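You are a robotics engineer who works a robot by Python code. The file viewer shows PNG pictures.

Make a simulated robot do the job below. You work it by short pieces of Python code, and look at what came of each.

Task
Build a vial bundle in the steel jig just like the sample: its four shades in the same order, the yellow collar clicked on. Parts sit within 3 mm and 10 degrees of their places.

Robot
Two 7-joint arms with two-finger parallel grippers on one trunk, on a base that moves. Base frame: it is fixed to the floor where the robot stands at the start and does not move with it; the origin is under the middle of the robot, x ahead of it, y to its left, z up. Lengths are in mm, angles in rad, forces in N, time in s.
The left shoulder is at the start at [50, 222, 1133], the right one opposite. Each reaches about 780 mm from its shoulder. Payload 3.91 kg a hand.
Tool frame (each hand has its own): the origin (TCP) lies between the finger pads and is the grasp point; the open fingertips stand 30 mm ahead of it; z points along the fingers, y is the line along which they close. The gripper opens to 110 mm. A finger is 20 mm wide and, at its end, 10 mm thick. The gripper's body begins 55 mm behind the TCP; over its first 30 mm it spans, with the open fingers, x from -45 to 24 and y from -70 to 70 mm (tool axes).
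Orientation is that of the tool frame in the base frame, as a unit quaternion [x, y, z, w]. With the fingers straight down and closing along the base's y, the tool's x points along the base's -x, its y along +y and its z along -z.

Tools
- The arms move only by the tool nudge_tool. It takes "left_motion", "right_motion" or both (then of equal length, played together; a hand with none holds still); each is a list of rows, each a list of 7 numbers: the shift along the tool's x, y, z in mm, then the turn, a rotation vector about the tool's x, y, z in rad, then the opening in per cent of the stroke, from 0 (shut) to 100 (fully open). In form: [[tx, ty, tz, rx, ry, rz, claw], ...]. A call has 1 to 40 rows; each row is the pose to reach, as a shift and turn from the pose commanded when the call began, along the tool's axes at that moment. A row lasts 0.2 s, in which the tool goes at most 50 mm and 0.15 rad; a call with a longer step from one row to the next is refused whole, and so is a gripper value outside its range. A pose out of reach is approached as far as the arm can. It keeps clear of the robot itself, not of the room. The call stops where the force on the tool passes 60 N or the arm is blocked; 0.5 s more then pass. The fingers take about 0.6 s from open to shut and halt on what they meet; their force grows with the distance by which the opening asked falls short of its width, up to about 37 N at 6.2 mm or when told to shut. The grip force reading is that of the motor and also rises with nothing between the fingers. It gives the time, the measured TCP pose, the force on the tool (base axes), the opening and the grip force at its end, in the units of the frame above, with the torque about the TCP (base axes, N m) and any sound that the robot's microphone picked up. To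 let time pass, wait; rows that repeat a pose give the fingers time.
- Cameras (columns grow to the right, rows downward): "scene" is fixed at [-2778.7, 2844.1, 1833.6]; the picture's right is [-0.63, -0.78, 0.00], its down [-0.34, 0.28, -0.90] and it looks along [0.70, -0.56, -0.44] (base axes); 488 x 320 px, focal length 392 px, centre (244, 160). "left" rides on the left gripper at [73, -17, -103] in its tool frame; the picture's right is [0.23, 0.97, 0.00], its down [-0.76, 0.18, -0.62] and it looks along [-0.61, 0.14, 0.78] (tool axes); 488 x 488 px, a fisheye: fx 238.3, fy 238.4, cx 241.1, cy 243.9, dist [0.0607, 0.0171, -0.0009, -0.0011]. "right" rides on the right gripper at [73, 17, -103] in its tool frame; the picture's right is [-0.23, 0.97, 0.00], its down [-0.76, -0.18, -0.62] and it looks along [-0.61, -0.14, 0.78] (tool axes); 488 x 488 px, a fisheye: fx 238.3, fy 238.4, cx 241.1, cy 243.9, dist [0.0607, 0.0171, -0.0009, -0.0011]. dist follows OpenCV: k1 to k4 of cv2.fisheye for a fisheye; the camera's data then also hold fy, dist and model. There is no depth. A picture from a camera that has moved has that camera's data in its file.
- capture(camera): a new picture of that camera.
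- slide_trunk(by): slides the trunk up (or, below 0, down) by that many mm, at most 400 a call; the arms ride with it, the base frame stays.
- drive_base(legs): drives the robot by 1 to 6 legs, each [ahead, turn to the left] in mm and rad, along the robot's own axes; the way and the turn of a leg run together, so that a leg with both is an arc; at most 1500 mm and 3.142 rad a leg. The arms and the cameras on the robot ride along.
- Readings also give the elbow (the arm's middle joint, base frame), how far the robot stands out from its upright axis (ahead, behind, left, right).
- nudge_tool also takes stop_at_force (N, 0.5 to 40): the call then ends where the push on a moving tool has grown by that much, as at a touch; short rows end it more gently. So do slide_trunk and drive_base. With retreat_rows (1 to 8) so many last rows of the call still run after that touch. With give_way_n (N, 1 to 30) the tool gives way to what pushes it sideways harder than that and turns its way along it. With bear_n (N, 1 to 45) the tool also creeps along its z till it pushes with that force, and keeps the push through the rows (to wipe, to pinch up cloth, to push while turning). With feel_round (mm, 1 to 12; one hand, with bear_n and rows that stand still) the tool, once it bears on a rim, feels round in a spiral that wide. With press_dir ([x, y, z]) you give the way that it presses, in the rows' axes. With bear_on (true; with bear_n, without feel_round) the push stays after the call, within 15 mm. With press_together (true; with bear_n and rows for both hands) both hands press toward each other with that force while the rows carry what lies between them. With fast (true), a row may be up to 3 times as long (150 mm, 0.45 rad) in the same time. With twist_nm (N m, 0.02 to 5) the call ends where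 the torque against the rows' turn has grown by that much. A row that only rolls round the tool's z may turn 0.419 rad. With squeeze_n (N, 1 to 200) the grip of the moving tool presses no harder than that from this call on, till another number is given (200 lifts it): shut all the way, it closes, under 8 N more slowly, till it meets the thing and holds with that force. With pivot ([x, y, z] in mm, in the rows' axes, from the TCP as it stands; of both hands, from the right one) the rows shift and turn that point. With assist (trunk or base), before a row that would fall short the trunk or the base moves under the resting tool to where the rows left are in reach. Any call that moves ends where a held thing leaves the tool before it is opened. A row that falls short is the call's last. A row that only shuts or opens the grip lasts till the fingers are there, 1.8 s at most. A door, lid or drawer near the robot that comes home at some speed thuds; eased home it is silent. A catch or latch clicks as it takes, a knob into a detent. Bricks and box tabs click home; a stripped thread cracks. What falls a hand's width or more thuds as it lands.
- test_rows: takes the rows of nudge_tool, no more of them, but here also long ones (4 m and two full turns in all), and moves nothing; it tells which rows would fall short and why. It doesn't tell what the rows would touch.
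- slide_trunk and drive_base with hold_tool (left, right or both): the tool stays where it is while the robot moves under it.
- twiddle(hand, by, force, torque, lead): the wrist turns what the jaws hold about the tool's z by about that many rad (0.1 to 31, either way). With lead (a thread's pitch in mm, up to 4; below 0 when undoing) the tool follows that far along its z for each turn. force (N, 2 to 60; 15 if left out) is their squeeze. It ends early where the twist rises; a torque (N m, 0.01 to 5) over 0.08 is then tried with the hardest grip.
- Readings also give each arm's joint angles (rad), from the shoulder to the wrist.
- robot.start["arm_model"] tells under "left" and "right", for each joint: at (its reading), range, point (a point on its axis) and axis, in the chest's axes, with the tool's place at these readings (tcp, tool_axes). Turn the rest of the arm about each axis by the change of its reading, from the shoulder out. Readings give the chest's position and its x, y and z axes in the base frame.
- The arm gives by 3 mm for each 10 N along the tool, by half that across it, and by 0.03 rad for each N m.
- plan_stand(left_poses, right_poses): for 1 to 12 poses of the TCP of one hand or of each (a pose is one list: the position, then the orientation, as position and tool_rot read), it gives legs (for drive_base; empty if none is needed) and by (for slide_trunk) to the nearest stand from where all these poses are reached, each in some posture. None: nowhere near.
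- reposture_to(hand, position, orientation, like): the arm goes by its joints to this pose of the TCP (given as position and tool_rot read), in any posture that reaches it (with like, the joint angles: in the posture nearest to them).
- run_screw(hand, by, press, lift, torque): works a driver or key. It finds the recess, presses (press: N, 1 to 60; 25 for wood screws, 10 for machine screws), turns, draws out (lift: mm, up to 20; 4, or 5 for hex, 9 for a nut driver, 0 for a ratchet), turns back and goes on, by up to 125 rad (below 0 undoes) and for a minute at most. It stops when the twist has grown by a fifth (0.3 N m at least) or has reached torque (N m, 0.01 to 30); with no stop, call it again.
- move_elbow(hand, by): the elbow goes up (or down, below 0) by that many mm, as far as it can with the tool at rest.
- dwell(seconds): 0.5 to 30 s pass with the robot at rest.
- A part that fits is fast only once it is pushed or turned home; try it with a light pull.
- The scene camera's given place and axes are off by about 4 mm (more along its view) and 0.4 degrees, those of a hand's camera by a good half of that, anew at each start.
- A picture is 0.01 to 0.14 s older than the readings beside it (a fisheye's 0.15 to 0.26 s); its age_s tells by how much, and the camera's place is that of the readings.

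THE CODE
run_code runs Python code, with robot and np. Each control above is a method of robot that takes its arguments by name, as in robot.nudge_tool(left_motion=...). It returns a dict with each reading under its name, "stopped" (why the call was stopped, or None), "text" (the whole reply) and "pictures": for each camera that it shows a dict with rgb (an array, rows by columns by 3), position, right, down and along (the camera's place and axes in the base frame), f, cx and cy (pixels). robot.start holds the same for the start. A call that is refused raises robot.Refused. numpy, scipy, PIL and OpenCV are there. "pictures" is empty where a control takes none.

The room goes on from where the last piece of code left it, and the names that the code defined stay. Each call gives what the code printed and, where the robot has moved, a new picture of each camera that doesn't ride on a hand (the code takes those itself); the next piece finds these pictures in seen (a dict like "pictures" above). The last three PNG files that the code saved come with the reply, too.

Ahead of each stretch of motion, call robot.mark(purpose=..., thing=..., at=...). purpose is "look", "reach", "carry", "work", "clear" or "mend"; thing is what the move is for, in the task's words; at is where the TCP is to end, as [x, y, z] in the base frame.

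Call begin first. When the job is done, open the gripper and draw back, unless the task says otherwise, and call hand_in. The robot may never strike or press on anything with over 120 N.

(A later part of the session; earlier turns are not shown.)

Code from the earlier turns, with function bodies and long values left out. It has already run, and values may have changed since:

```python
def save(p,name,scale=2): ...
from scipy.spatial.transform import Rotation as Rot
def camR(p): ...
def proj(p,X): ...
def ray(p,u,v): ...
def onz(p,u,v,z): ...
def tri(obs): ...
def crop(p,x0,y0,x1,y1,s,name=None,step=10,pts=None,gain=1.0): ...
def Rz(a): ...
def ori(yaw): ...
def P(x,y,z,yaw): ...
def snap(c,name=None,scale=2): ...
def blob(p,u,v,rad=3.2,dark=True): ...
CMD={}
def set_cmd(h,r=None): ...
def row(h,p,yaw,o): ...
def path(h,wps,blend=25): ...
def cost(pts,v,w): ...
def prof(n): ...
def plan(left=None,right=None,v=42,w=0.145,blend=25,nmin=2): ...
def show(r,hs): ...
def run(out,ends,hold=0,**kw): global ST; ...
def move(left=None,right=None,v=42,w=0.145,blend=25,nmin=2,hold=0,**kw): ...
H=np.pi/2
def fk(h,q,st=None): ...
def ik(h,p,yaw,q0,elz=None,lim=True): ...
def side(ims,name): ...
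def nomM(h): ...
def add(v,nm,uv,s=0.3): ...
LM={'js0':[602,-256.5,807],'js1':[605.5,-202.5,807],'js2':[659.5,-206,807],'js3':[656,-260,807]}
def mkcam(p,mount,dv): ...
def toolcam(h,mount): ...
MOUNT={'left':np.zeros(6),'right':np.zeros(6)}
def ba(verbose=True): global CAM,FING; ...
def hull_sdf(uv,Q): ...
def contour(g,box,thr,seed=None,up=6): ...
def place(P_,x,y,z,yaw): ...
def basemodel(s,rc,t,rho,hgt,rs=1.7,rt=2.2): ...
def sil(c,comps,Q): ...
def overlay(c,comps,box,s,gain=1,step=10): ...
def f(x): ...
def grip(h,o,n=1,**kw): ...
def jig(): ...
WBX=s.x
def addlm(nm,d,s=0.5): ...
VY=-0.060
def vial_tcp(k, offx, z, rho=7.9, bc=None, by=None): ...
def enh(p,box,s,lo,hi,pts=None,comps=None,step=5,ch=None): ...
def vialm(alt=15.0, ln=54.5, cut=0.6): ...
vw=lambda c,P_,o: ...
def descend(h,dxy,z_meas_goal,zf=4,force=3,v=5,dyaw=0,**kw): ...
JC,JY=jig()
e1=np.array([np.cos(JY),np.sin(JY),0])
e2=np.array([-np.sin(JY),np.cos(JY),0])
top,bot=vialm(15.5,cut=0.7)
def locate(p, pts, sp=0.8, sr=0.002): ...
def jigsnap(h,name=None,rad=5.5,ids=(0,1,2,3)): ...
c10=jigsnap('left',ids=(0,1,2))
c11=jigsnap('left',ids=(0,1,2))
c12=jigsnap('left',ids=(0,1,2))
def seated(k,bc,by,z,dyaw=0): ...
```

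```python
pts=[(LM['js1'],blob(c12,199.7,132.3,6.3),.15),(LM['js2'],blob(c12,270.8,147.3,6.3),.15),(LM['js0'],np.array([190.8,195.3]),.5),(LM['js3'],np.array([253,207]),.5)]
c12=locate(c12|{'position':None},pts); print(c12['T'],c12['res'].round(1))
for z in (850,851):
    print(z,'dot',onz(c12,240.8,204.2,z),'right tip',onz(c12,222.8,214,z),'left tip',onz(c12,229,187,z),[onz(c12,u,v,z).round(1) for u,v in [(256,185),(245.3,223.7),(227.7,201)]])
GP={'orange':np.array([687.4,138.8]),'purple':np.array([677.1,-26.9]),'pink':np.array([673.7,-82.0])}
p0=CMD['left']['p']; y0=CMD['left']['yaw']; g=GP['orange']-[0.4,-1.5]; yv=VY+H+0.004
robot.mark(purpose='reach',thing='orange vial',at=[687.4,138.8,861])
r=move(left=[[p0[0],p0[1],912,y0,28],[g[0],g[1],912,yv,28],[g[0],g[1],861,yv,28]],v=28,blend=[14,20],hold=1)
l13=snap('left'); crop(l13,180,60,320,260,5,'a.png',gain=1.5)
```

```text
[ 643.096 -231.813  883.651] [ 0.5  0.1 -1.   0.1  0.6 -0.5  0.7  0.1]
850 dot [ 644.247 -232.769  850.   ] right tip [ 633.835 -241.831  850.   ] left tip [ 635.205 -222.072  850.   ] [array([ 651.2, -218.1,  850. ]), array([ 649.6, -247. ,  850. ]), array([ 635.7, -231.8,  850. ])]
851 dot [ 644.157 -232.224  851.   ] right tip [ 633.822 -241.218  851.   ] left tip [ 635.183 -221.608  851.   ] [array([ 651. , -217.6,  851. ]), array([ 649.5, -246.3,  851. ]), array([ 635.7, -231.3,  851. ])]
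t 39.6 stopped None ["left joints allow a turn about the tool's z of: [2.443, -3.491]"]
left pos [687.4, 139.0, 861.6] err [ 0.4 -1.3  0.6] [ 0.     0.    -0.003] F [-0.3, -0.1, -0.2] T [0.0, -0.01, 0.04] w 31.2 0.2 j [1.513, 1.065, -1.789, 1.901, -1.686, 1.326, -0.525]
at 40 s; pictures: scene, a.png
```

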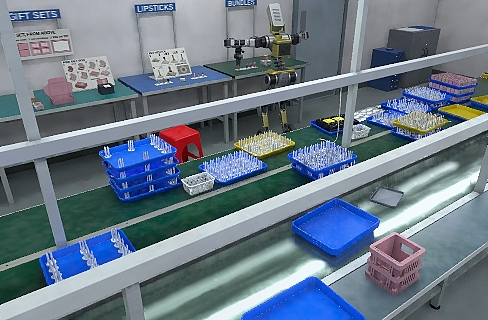

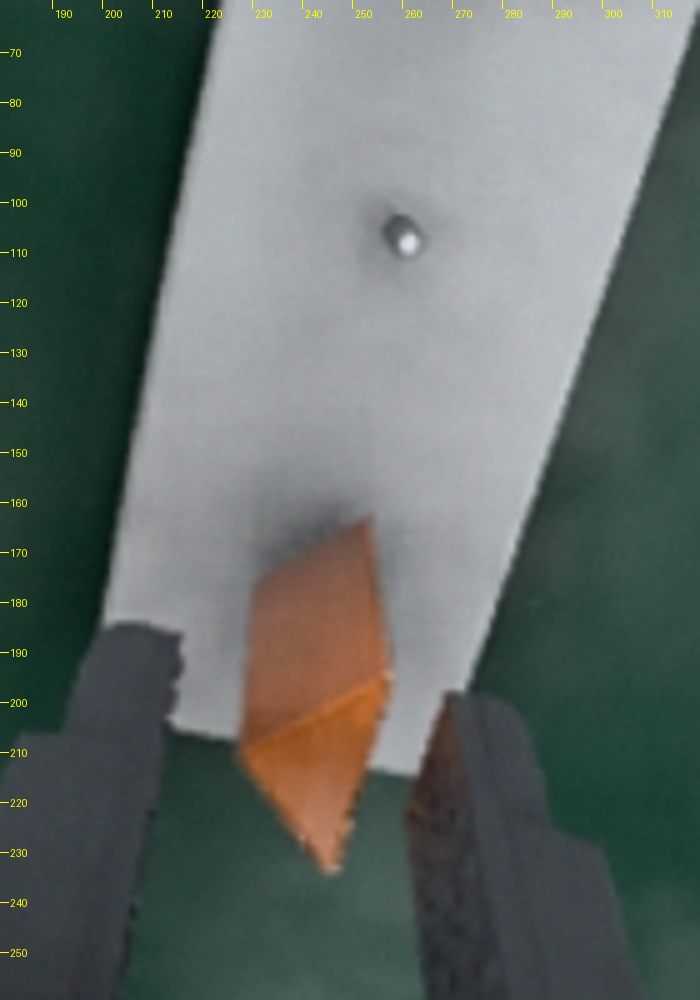

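```python
BC=np.array([634.5,-231.8]); BY=-0.067
robot.mark(purpose='reach',thing='orange vial',at=[687.4,138.8,861])
r=grip('left',0,squeeze_n=22)
l14=snap('left')
TC=toolcam('left',MOUNT['left'])
def astool(p):
    c=dict(p); c.update({k:TC[k] for k in ('position','right','down','along')}); return c
def vialtool(x): # x: offx, offy, ztop, tilt about y, tilt about x
    R_=Rot.from_rotvec([x[4],x[3],0]); piv=np.array([x[0],x[1],24.])
    return [R_.apply(P_+[0,0,x[2]-24])+piv for P_ in (top,bot)]
side([enh(astool(l14),(215,150,275,245),11,10,150),enh(astool(l14),(215,150,275,245),11,10,150,comps=vialtool([0.1,0,18.8,0,0]))],'a.png')
```

```text
t 40.8 stopped None ["left joints allow a turn about the tool's z of: [2.443, -3.491]"]
left pos [687.3, 138.9, 861.6] err [ 0.3 -1.4  0.6] [ 0.     0.    -0.001] F [0.9, -0.2, -0.1] T [0.01, -0.01, 0.02] w 15.3 22.1 j [1.513, 1.065, -1.789, 1.901, -1.686, 1.326, -0.525]
at 41 s; pictures: scene, a.png
```

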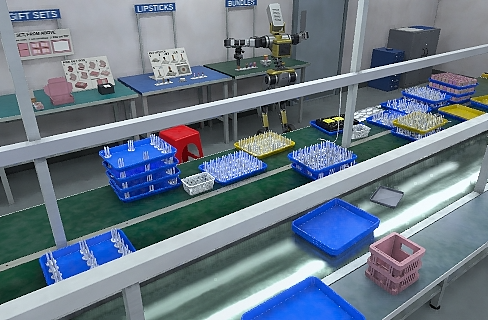

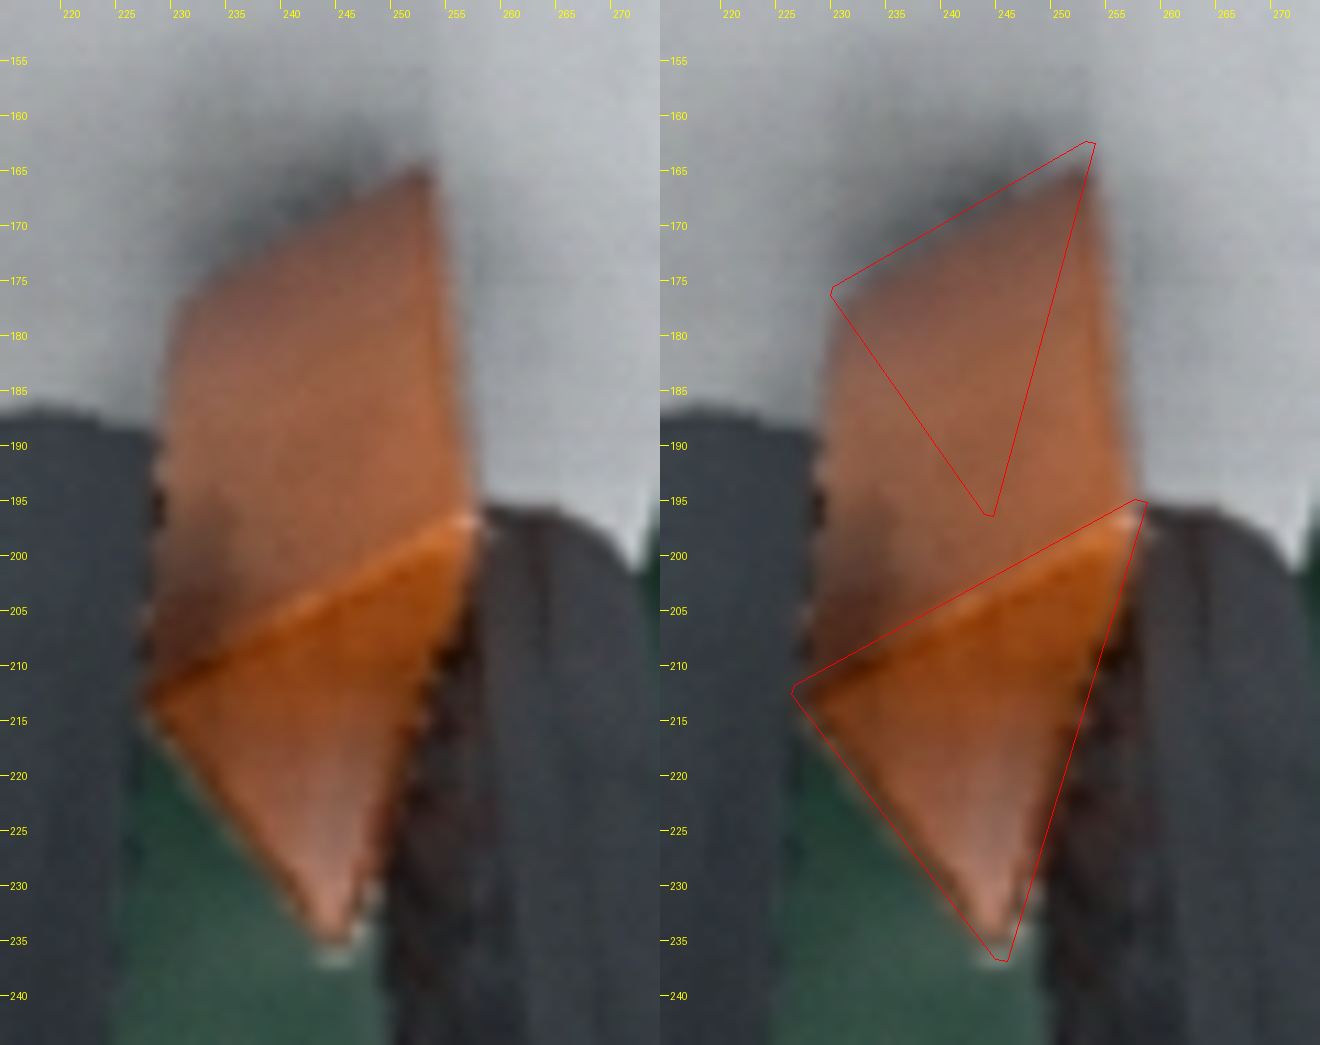

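```python
LOFF=np.array([0.5,-1.5,0.7])
def carry(k,offx,ztop,name,gap=5):
    tp,ty=vial_tcp(k,offx,850.3+gap+ztop+54.5,rho=8.55,bc=BC,by=BY); goal=tp.copy(); tp=tp-LOFF; ty+=0.004
    p0=CMD['left']['p']; y0=CMD['left']['yaw']
    robot.mark(purpose='carry',thing=name,at=[goal[0],goal[1],884])
    out,ends=plan(left=[[p0[0],p0[1],950,y0,0],[tp[0],tp[1],950,ty,0],[tp[0],tp[1],tp[2],ty,0]],v=27,blend=[14,8])
    t=robot.test_rows(**out)['text']; print(len(out['left_motion']),t,'goal',goal)
    assert t.startswith('every')
    return run(out,ends,hold=1)
r=carry(1,-0.35,18.8,'orange vial onto the left stem')
c15=jigsnap('left')
hx=[-0.35,0,18.8,0,0]
def held(c,x): return [vw(c,P_,0) for P_ in vialtool(x)]
def bore(c,x):
    R_=Rot.from_rotvec([x[4],x[3],0]); return c['T']+c['Rt']@(R_.apply([0,1.2,x[2]-24+54.5])+[x[0],x[1],24])
def stem(k): return np.r_[BC+9.75*np.array([np.cos(BY+k*H),np.sin(BY+k*H)]),850.3]
def scene_model(ks): return [place(P_,BC[0],BC[1],793.4,BY) for P_ in basemodel(*WBX[4:11])[2::2]]+[seated(k,BC,BY,850.3)[0] for k in ks]
print('bore',bore(c15,hx),'stem',stem(1))
side([enh(c15,(190,115,275,245),8,15,170),enh(c15,(190,115,275,245),8,15,170,comps=scene_model([0])+held(c15,hx))],'a.png')
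```

```text
20 every row is in reach goal [ 634.723 -223.246  928.6  ]
t 45.3 stopped None ["left joints allow a turn about the tool's z of: [1.222, -4.712]"]
left pos [634.9, -223.1, 927.4] err [ 0.677 -1.354 -0.5  ] [-0.002  0.    -0.005] F [-0.5, -0.1, 0.2] T [-0.02, 0.0, 0.01] w 15.3 21.6 j [1.585, -0.065, -1.663, 1.222, -1.527, 1.485, -1.676]
T [ 634.42  -222.783  927.916] n 3 res [ 0.6 -1.2 -0.7 -0.3  0.2  1.6]
bore [ 634.871 -221.765  854.613] stem [ 635.153 -222.072  850.3  ]
at 45 s; pictures: scene, a.png
```

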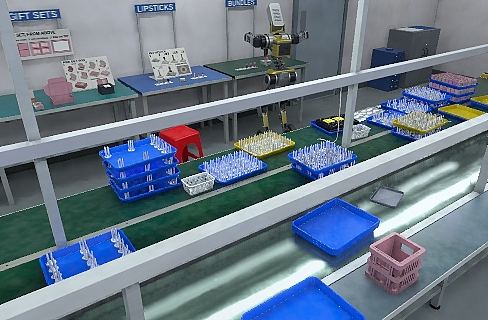

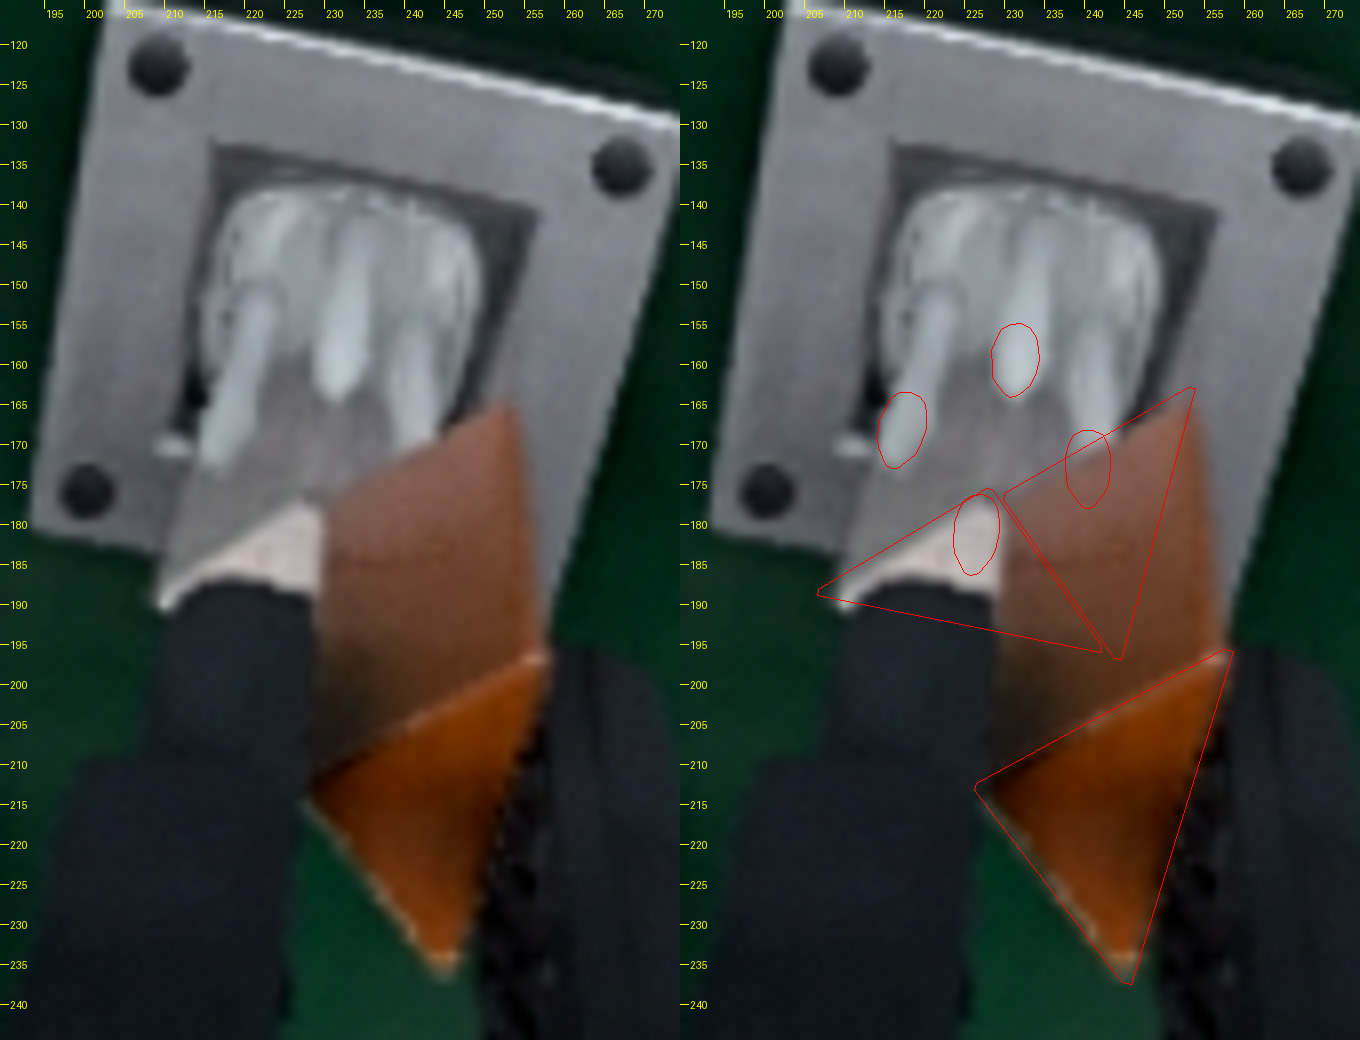

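```python
def insert(c,dxy,zgoal=883.7,force=6,slow=11):
    h='left'; cm=CMD[h]; p0=cm['p'].copy(); D=c['T'][2]-zgoal
    zs=[]; z=0; st=1.7
    while z<D-1e-6:
        if z>slow: st=min(5,st+1.2)
        s_=min(st,max(1.5,(D-z)*0.6),D-z); z+=s_; zs.append(z)
    rows=[row(h,p0+[dxy[0]*min(1,z/2.5),dxy[1]*min(1,z/2.5),-z],cm['yaw'],0) for z in zs]
    e=np.r_[p0+[dxy[0],dxy[1],-D],cm['yaw'],0]
    r=run({'left_motion':rows},{h:e},stop_at_force=force)
    if r['stopped']: CMD[h]['p']=np.array([e[0],e[1],r[h+'_position'][2]])
    return r
robot.mark(purpose='carry',thing='orange vial onto the left stem',at=[634.7,-223.2,884])
r=insert(c15,(0.15,-0.2))
c16=jigsnap('left'); print('bore',bore(c16,hx),'stem',stem(1))
side([enh(c16,(185,120,280,245),8,15,170)],'a.png')
```

```text
t 48.7 stopped None ["left joints allow a turn about the tool's z of: [1.222, -4.712]"]
left pos [634.0, -222.7, 884.0] err [-0.373 -0.754  0.316] [ 0.     0.    -0.003] F [0.2, 0.8, 0.5] T [0.04, 0.02, -0.02] w 15.3 21.4 j [1.51, -0.079, -1.714, 1.192, -1.576, 1.417, -1.682]
T [ 634.324 -223.479  884.793] n 3 res [ 0.6 -1.3 -1.  -0.3  0.3  1.9]
bore [ 634.851 -222.377  811.492] stem [ 635.153 -222.072  850.3  ]
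at 49 s; pictures: scene, a.png
```

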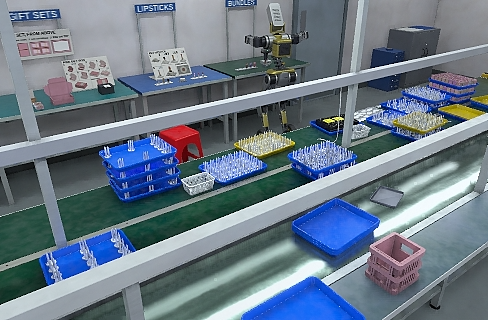

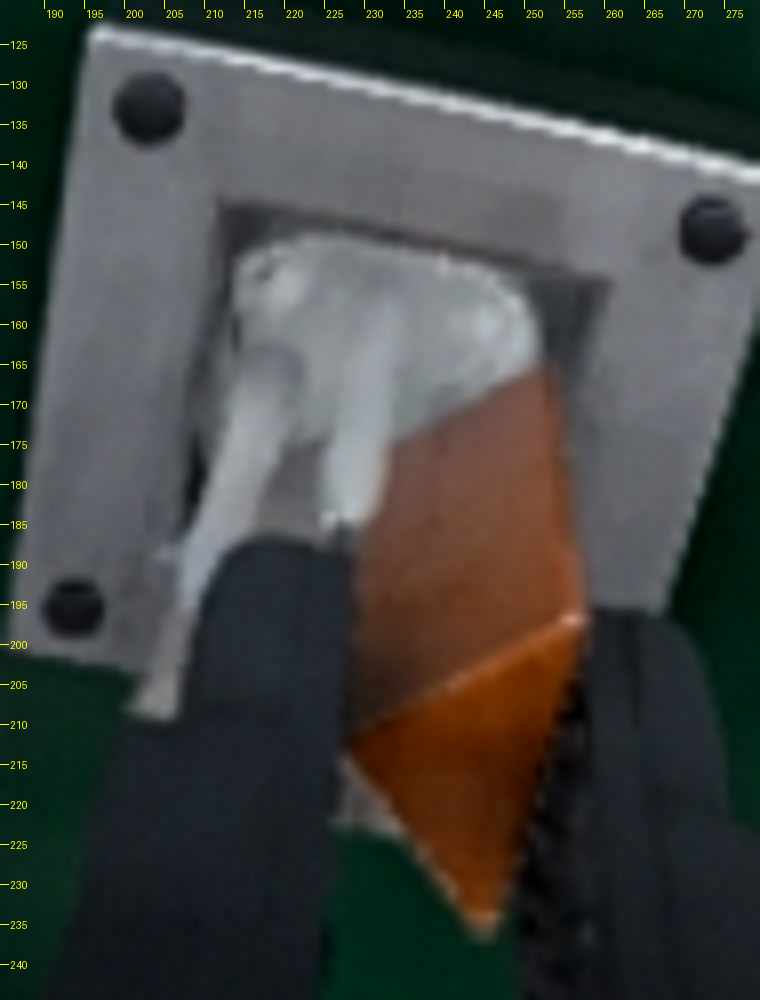

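```python
robot.mark(purpose='clear',thing='orange vial',at=[634.3,-223.4,884.5])
r=grip('left',28)
c17=jigsnap('left',ids=(0,1))
side([enh(c17,(185,130,285,235),7,15,170),enh(c17,(185,130,285,235),7,15,170,comps=scene_model([0,1]))],'a.png')
```

```text
t 49.5 stopped None ["left joints allow a turn about the tool's z of: [1.222, -4.712]"]
left pos [634.5, -222.5, 883.8] err [ 0.127 -0.554  0.116] [-0.002 -0.002 -0.003] F [0.0, -0.2, 1.4] T [-0.01, 0.01, -0.03] w 31.5 0.0 j [1.508, -0.079, -1.716, 1.192, -1.578, 1.415, -1.682]
T [ 634.311 -223.614  882.784] n 2 res [ 0.5 -0.1 -0.7 -0.1]
at 50 s; pictures: scene, a.png
```

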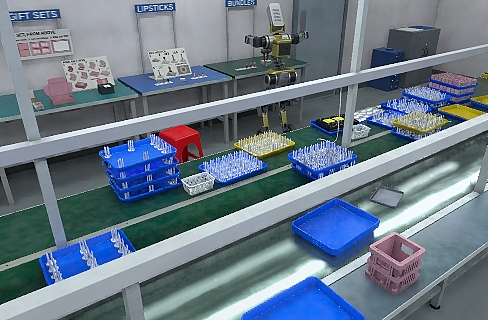

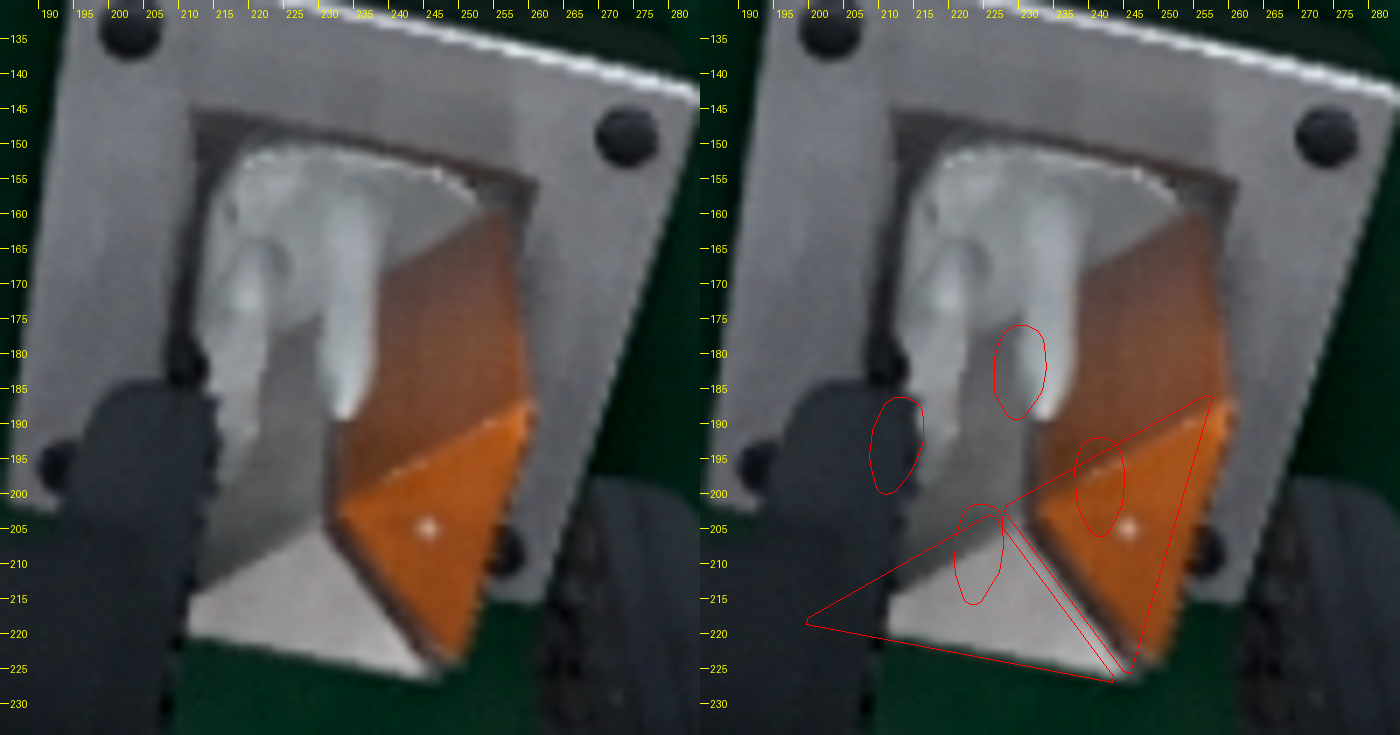

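```python
pts=[(a,b,s) for a,b,s in c17['pts']]+[(LM['js3'],np.array([194.3,196.3]),.5),(LM['js2'],np.array([255.6,208.5]),.5)]
c17=locate(c17,pts); print(c17['T'],c17['res'].round(1))
dot=blob(c17,245.7,205,2.6,dark=False); print(dot)
a=onz(c17,*dot,850.3); b=onz(c17,233.7,188.4,850.3); print('left dot',a,'near tip',b,np.linalg.norm(a-b),np.arctan2(*(a-b)[1::-1])-np.pi/4)
print([onz(c17,u,v,850.3).round(1) for u,v in [(261,186.3),(249.7,225),(232.3,201.5),(231,204.5),(246.5,226.8),(212,221)]])
BC2=((a-9.75*e2)+(b+9.75*e1))[:2]/2; print(BC2)
comps=[place(P_,BC2[0],BC2[1],793.4,BY) for P_ in basemodel(*WBX[4:11])]+seated(0,BC2,BY,850.3)[:1]+seated(1,BC2,BY,850.3)
side([enh(c17,(200,140,270,235),9,15,170,comps=comps),enh(c16,(200,140,270,235),9,15,170,comps=[place(P_,BC[0],BC[1],793.4,BY) for P_ in basemodel(*WBX[4:11])])],'a.png')
```

```text
[ 634.236 -223.61   883.07 ] [ 0.9 -0.3 -0.9 -0.3 -0.8  1.3  0.3  0.5]
[245.692 204.983]
left dot [ 634.919 -219.489  850.3  ] near tip [ 624.699 -228.656  850.3  ] 13.728314371915538 -0.054295558573794866
[array([ 620.6, -212.6,  850.3]), array([ 649.6, -214.2,  850.3]), array([ 633.8, -228.2,  850.3]), array([ 636.1, -228.7,  850.3]), array([ 651.3, -216.1,  850.3]), array([ 650.4, -239.4,  850.3])]
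[ 634.373 -229.239]
at 50 s; pictures: a.png
```

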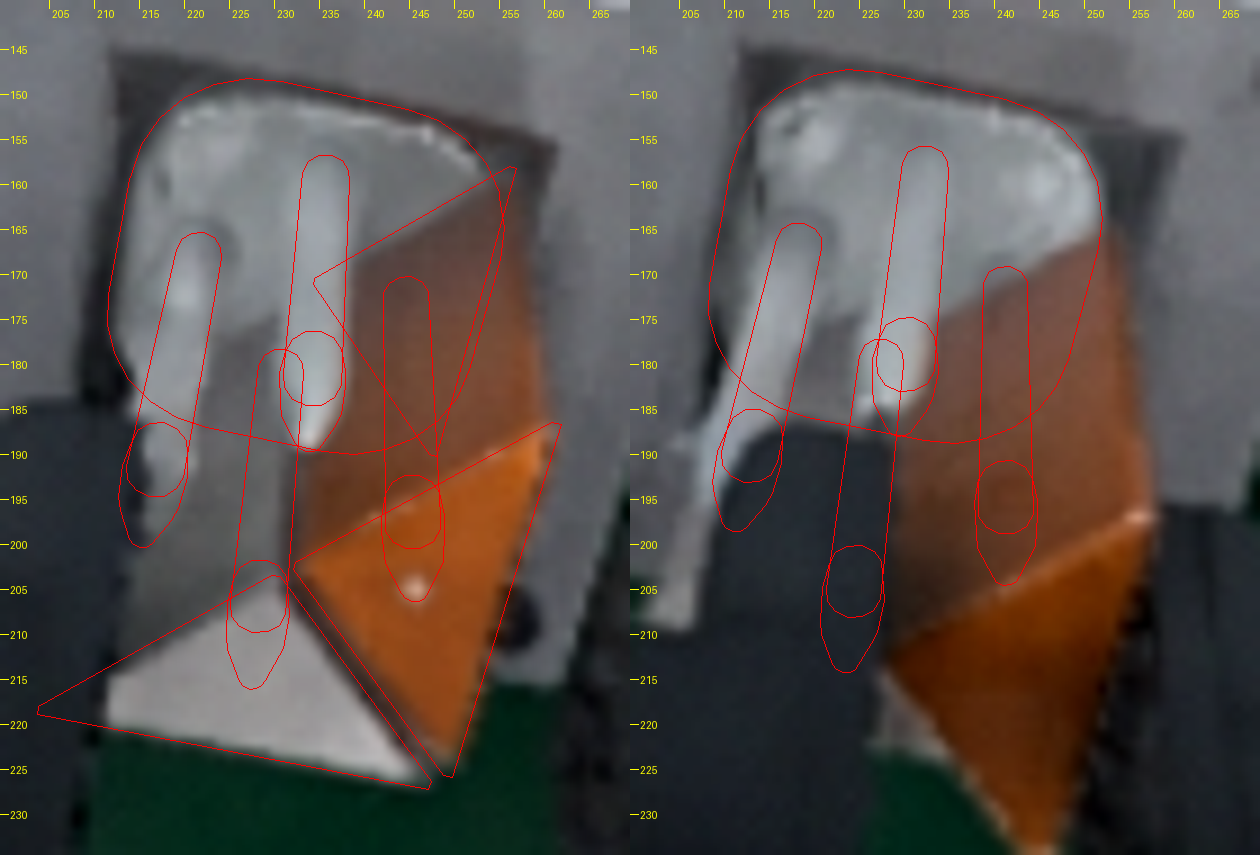

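```python
BC=np.array([634.4,-229.25]); BY=-0.056
p0=CMD['left']['p']; y0=CMD['left']['yaw']; g=GP['pink']-[0.4,-1.5]
robot.mark(purpose='reach',thing='pink vial',at=[673.7,-82.0,861])
r=move(left=[[p0[0],p0[1],908,y0,28],[g[0],g[1],908,yv,28],[g[0],g[1],861,yv,28]],v=28,blend=[12,18],hold=1)
l18=snap('left')
side([enh(astool(l18),(205,150,285,245),8,10,150),enh(astool(l18),(205,150,285,245),8,10,150,comps=vialtool([0,0,18.8,0,0]))],'a.png'); save(l18,'b.png')
```

```text
t 53.1 stopped None ["left joints allow a turn about the tool's z of: [2.793, -3.142]"]
left pos [674.5, -83.0, 861.3] err [ 1.2 -2.5  0.3] [-0.001  0.004 -0.005] F [-0.3, 0.0, 0.6] T [-0.03, 0.02, 0.0] w 31.5 0.0 j [1.511, 0.377, -1.778, 1.571, -1.621, 1.34, -0.178]
at 53 s; pictures: scene, a.png, b.png
```

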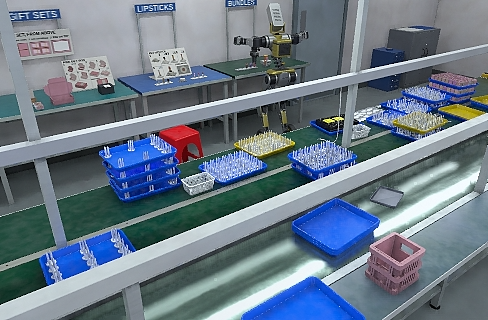

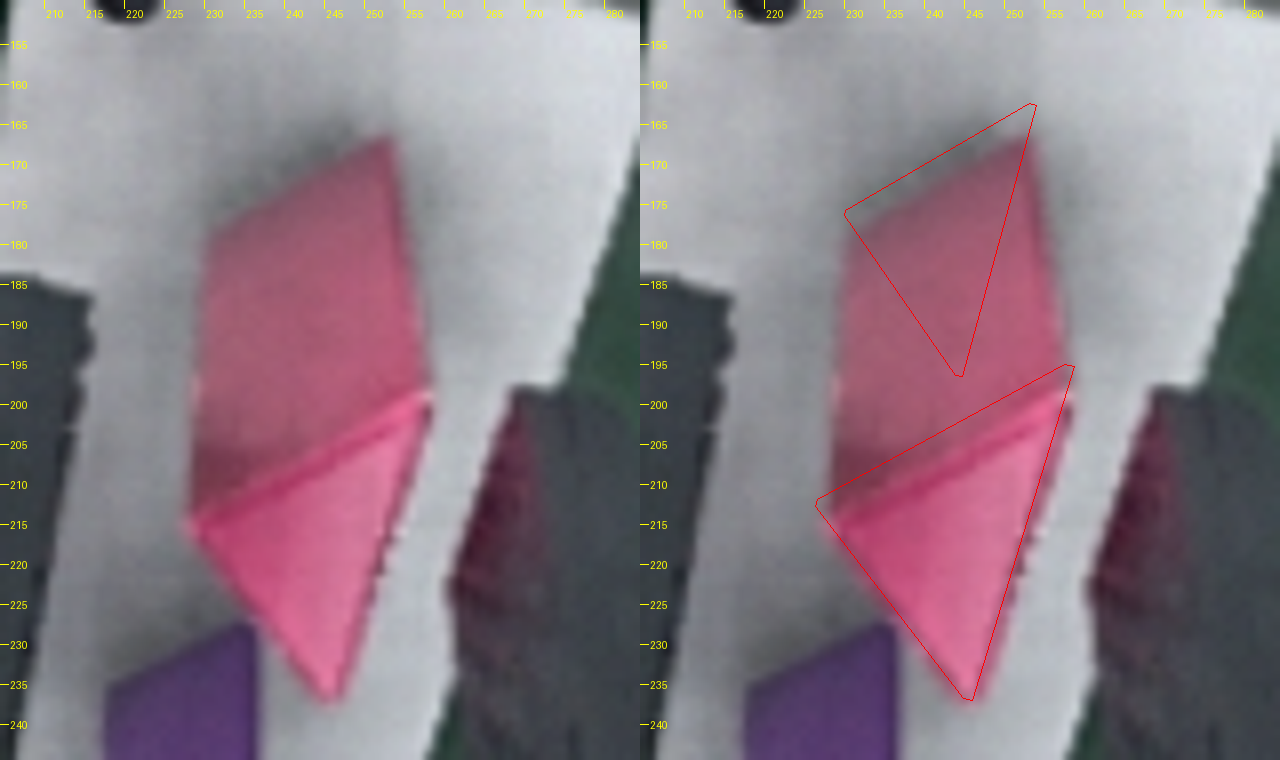

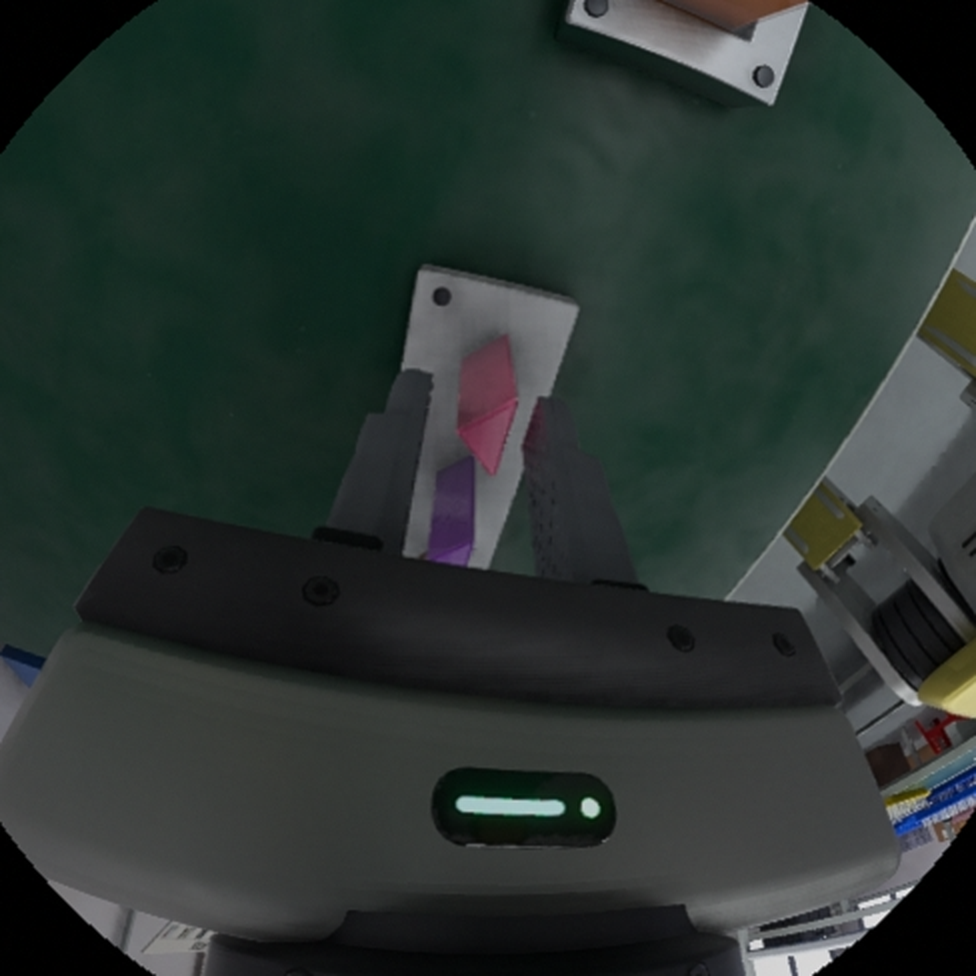

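```python
robot.mark(purpose='reach',thing='pink vial',at=[673.7,-82.0,861])
r=grip('left',0,squeeze_n=22)
l19=snap('left')
hx=[-1.4,0,18.5,0,0]
side([enh(astool(l19),(215,150,275,245),11,10,150),enh(astool(l19),(215,150,275,245),11,10,150,comps=vialtool(hx))],'a.png')
```

```text
t 54.3 stopped None ["left joints allow a turn about the tool's z of: [2.793, -3.142]"]
left pos [674.5, -83.1, 861.3] err [ 1.2 -2.6  0.3] [-0.001  0.004 -0.005] F [0.2, -0.4, 0.0] T [0.0, 0.0, -0.03] w 15.4 21.8 j [1.511, 0.377, -1.778, 1.571, -1.621, 1.342, -0.178]
at 54 s; pictures: scene, a.png
```

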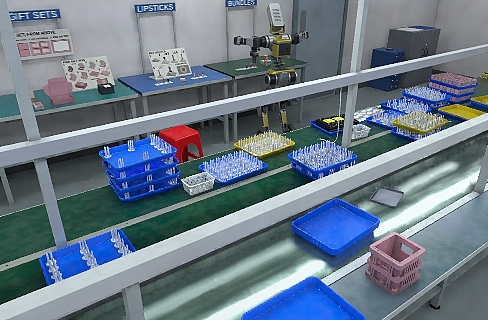

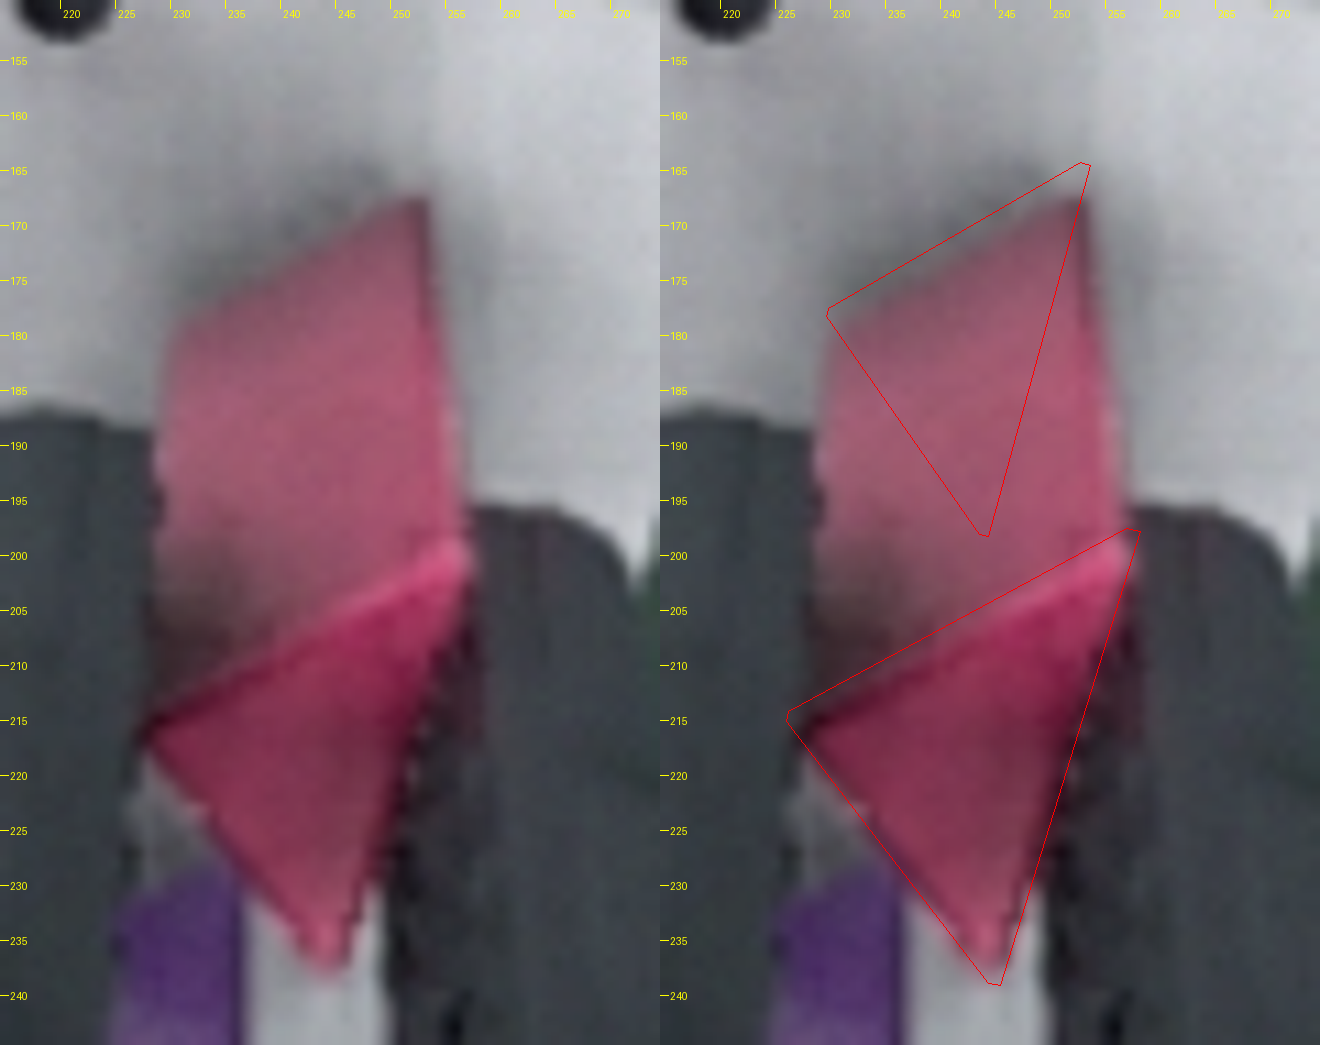

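```python
hx=[-1.6,0,18.5,-0.008,0]
print([P_.mean(0) for P_ in vialtool(hx)])
LOFF=np.array([0.4,-1.3,0.3])
r=carry(2,-2.0,18.5,'pink vial onto the near stem')
c20=jigsnap('left')
print('bore',bore(c20,hx),'stem',stem(2))
side([enh(c20,(190,115,275,245),8,15,170),enh(c20,(190,115,275,245),8,15,170,comps=scene_model([0,1])+held(c20,hx))],'a.png')
```

```text
[array([-1.556,  2.45 , 18.5  ]), array([-1.992,  2.45 , 72.998])]
12 every row is in reach goal [ 625.751 -230.768  928.3  ]
t 57.2 stopped None ["left joints allow a turn about the tool's z of: [2.793, -3.142]"]
left pos [625.1, -231.2, 927.5] err [-0.251 -1.732 -0.5  ] [-0.003  0.003 -0.   ] F [-1.0, 0.5, 0.0] T [-0.04, 0.01, 0.01] w 15.4 21.6 j [1.595, -0.096, -1.677, 1.21, -1.508, 1.477, -0.073]
T [ 625.378 -231.319  927.446] n 3 res [-0.5  0.5  0.7  0.4 -0.2 -1. ]
bore [ 624.079 -229.467  854.446] stem [ 624.665 -228.704  850.3  ]
at 57 s; pictures: scene, a.png
```

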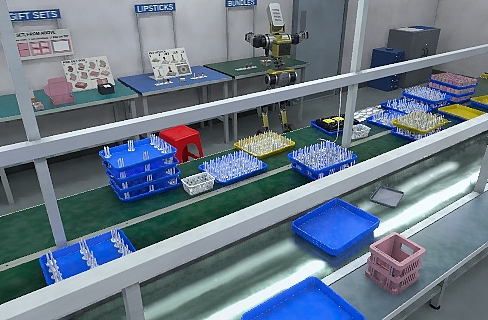

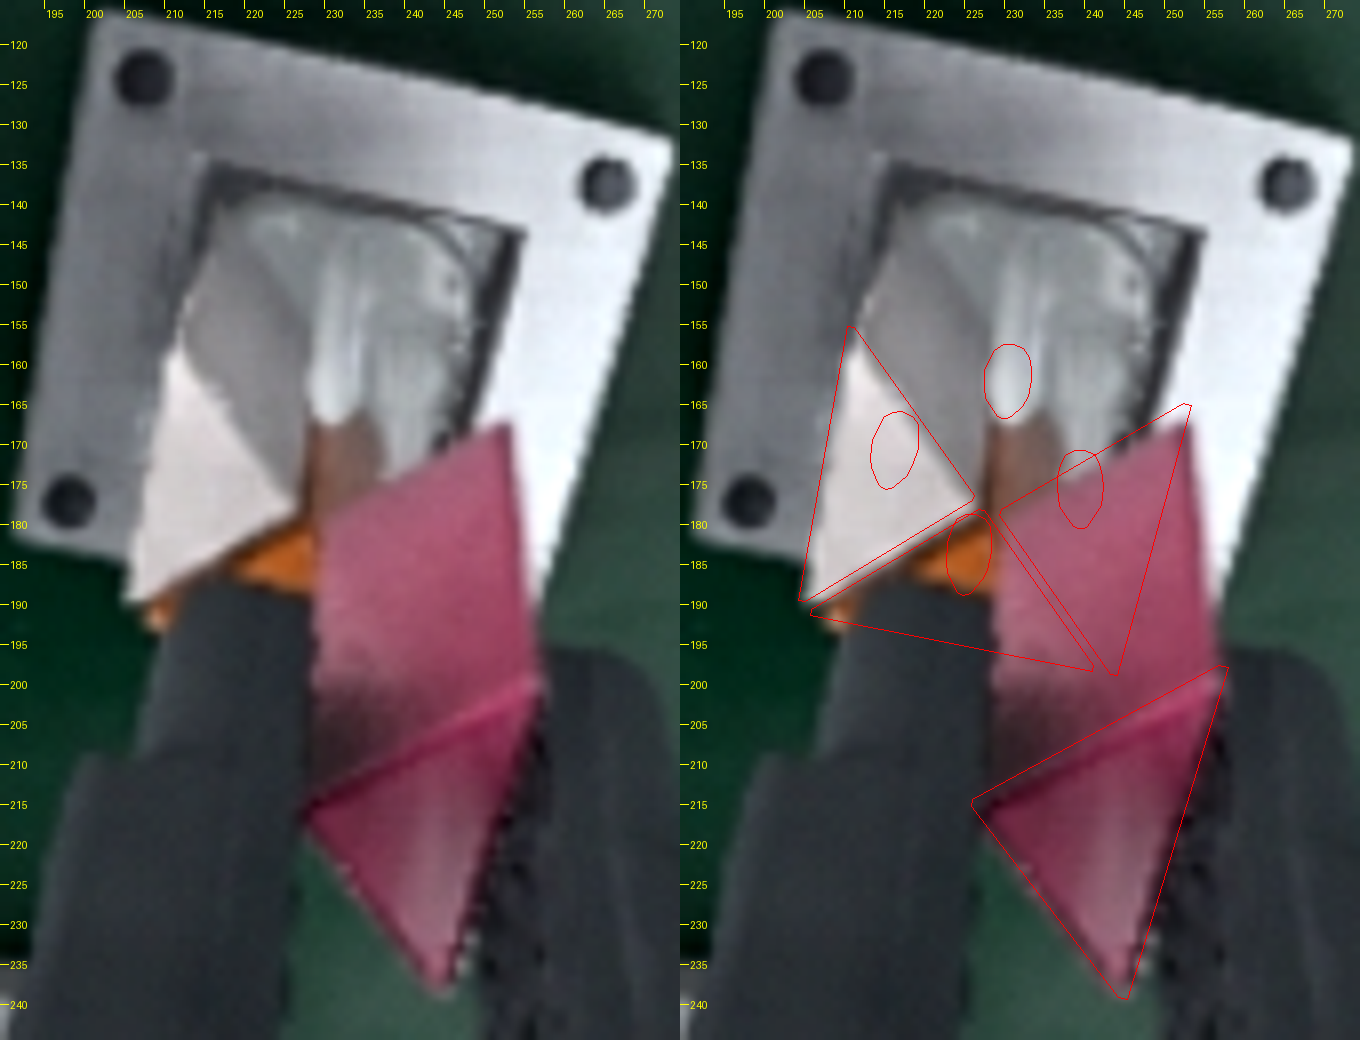

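```python
p0=CMD['left']['p'].copy(); yw=CMD['left']['yaw']
robot.mark(purpose='carry',thing='pink vial onto the near stem',at=[626,-230.3,884])
r=move(left=[[p0[0]+0.6,p0[1]+1.1,p0[2]-2.0,yw,0]],v=2)
c21=jigsnap('left')
print('bore',bore(c21,hx),'stem',stem(2))
side([enh(c21,(200,140,265,215),10,15,170),enh(c21,(200,140,265,215),10,15,170,comps=scene_model([0,1])+held(c21,hx))],'a.png')
```

```text
t 57.9 stopped None ["left joints allow a turn about the tool's z of: [2.793, -3.142]"]
left pos [625.4, -230.1, 925.8] err [-0.551 -1.732 -0.2  ] [-0.003  0.003 -0.   ] F [0.0, 0.0, 0.1] T [0.0, 0.0, 0.01] w 15.4 22.1 j [1.593, -0.093, -1.679, 1.211, -1.508, 1.475, -0.075]
T [ 625.936 -230.598  925.979] n 3 res [-0.7  0.8  1.   0.9 -0.4 -1.8]
bore [ 624.65  -228.755  852.978] stem [ 624.665 -228.704  850.3  ]
at 58 s; pictures: scene, a.png
```

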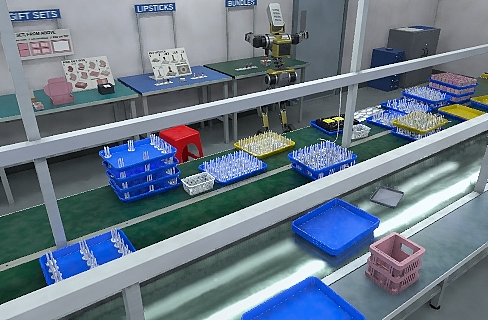

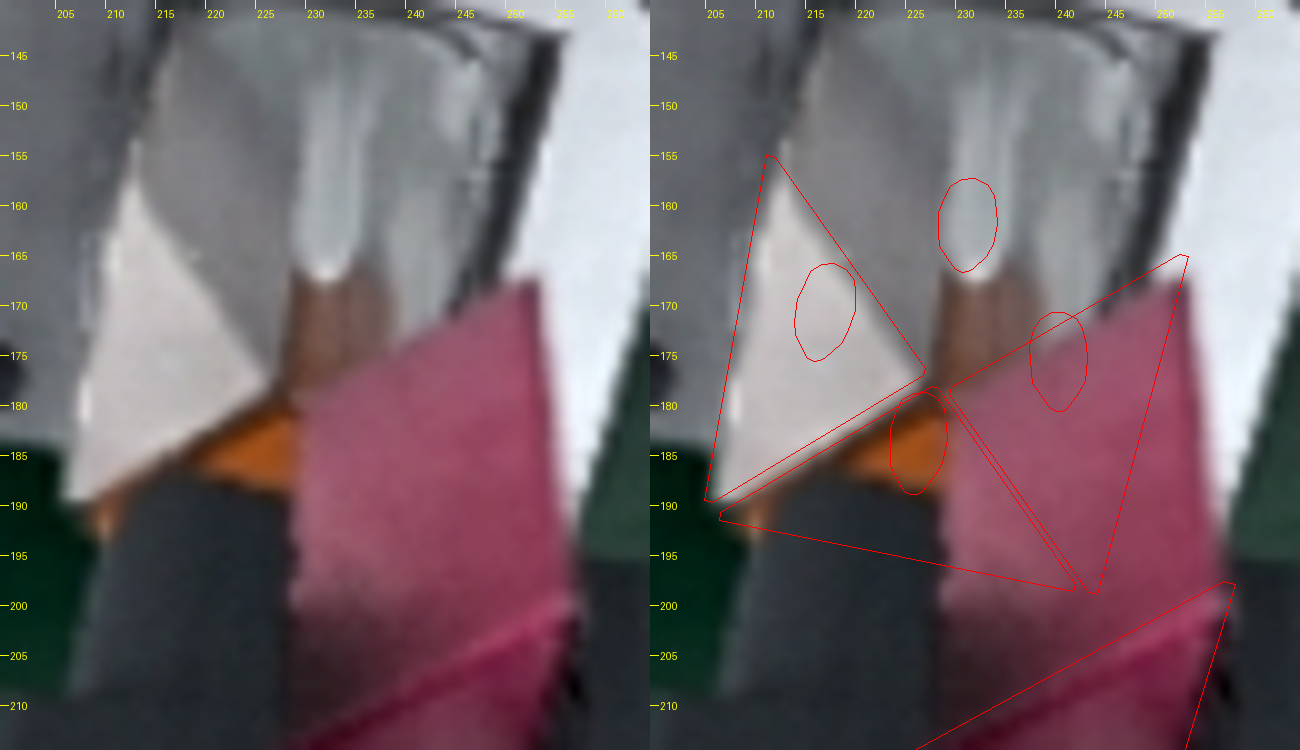

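```python
r=insert(c21,(-0.3,0.4),slow=9)
c22=jigsnap('left'); print('bore',bore(c22,hx),'stem',stem(2))
side([enh(c22,(185,120,280,245),8,15,170)],'a.png')
```

```text
t 61.1 stopped None ["left joints allow a turn about the tool's z of: [2.793, -3.142]"]
left pos [625.8, -229.6, 883.7] err [ 0.149 -1.632 -0.021] [-0.003  0.003 -0.   ] F [-0.9, -0.9, -1.4] T [-0.01, 0.04, 0.01] w 15.4 21.8 j [1.522, -0.101, -1.73, 1.19, -1.557, 1.408, -0.08]
T [ 626.011 -230.387  884.167] n 3 res [-0.2  0.2  0.6  0.7 -0.4 -1. ]
bore [ 624.715 -228.542  811.167] stem [ 624.665 -228.704  850.3  ]
at 61 s; pictures: scene, a.png
```

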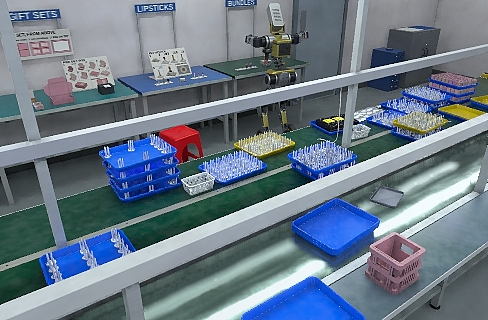

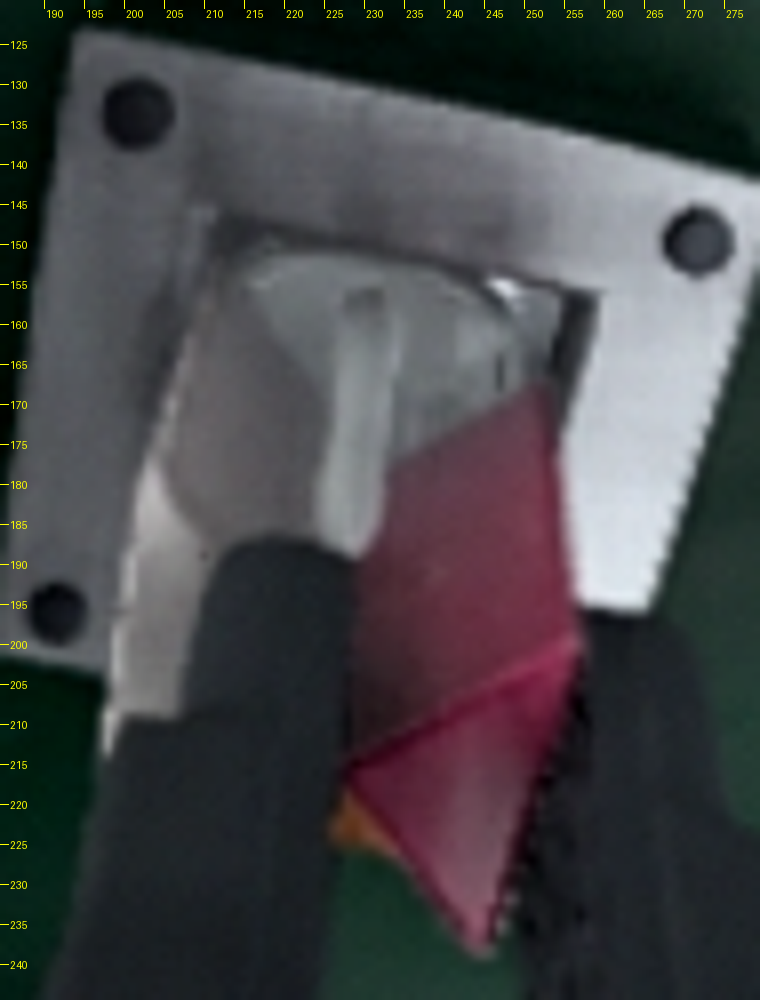

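```python
robot.mark(purpose='clear',thing='pink vial',at=[626,-230.4,884])
r=grip('left',28)
c23=jigsnap('left',ids=(0,3))
side([enh(c23,(185,130,285,235),7,15,170),enh(c23,(185,130,285,235),7,15,170,comps=scene_model([0,1,2]))],'a.png')
```

```text
t 61.7 stopped None ["left joints allow a turn about the tool's z of: [2.793, -3.142]"]
left pos [625.9, -229.5, 883.6] err [ 0.249 -1.532 -0.121] [-0.003  0.003 -0.   ] F [0.1, -0.2, 0.4] T [0.0, 0.0, 0.06] w 31.1 0.0 j [1.522, -0.101, -1.73, 1.19, -1.557, 1.408, -0.08]
T [ 626.414 -230.016  883.45 ] n 2 res [-0.  -0.1 -0.  -0.1]
at 62 s; pictures: scene, a.png
```

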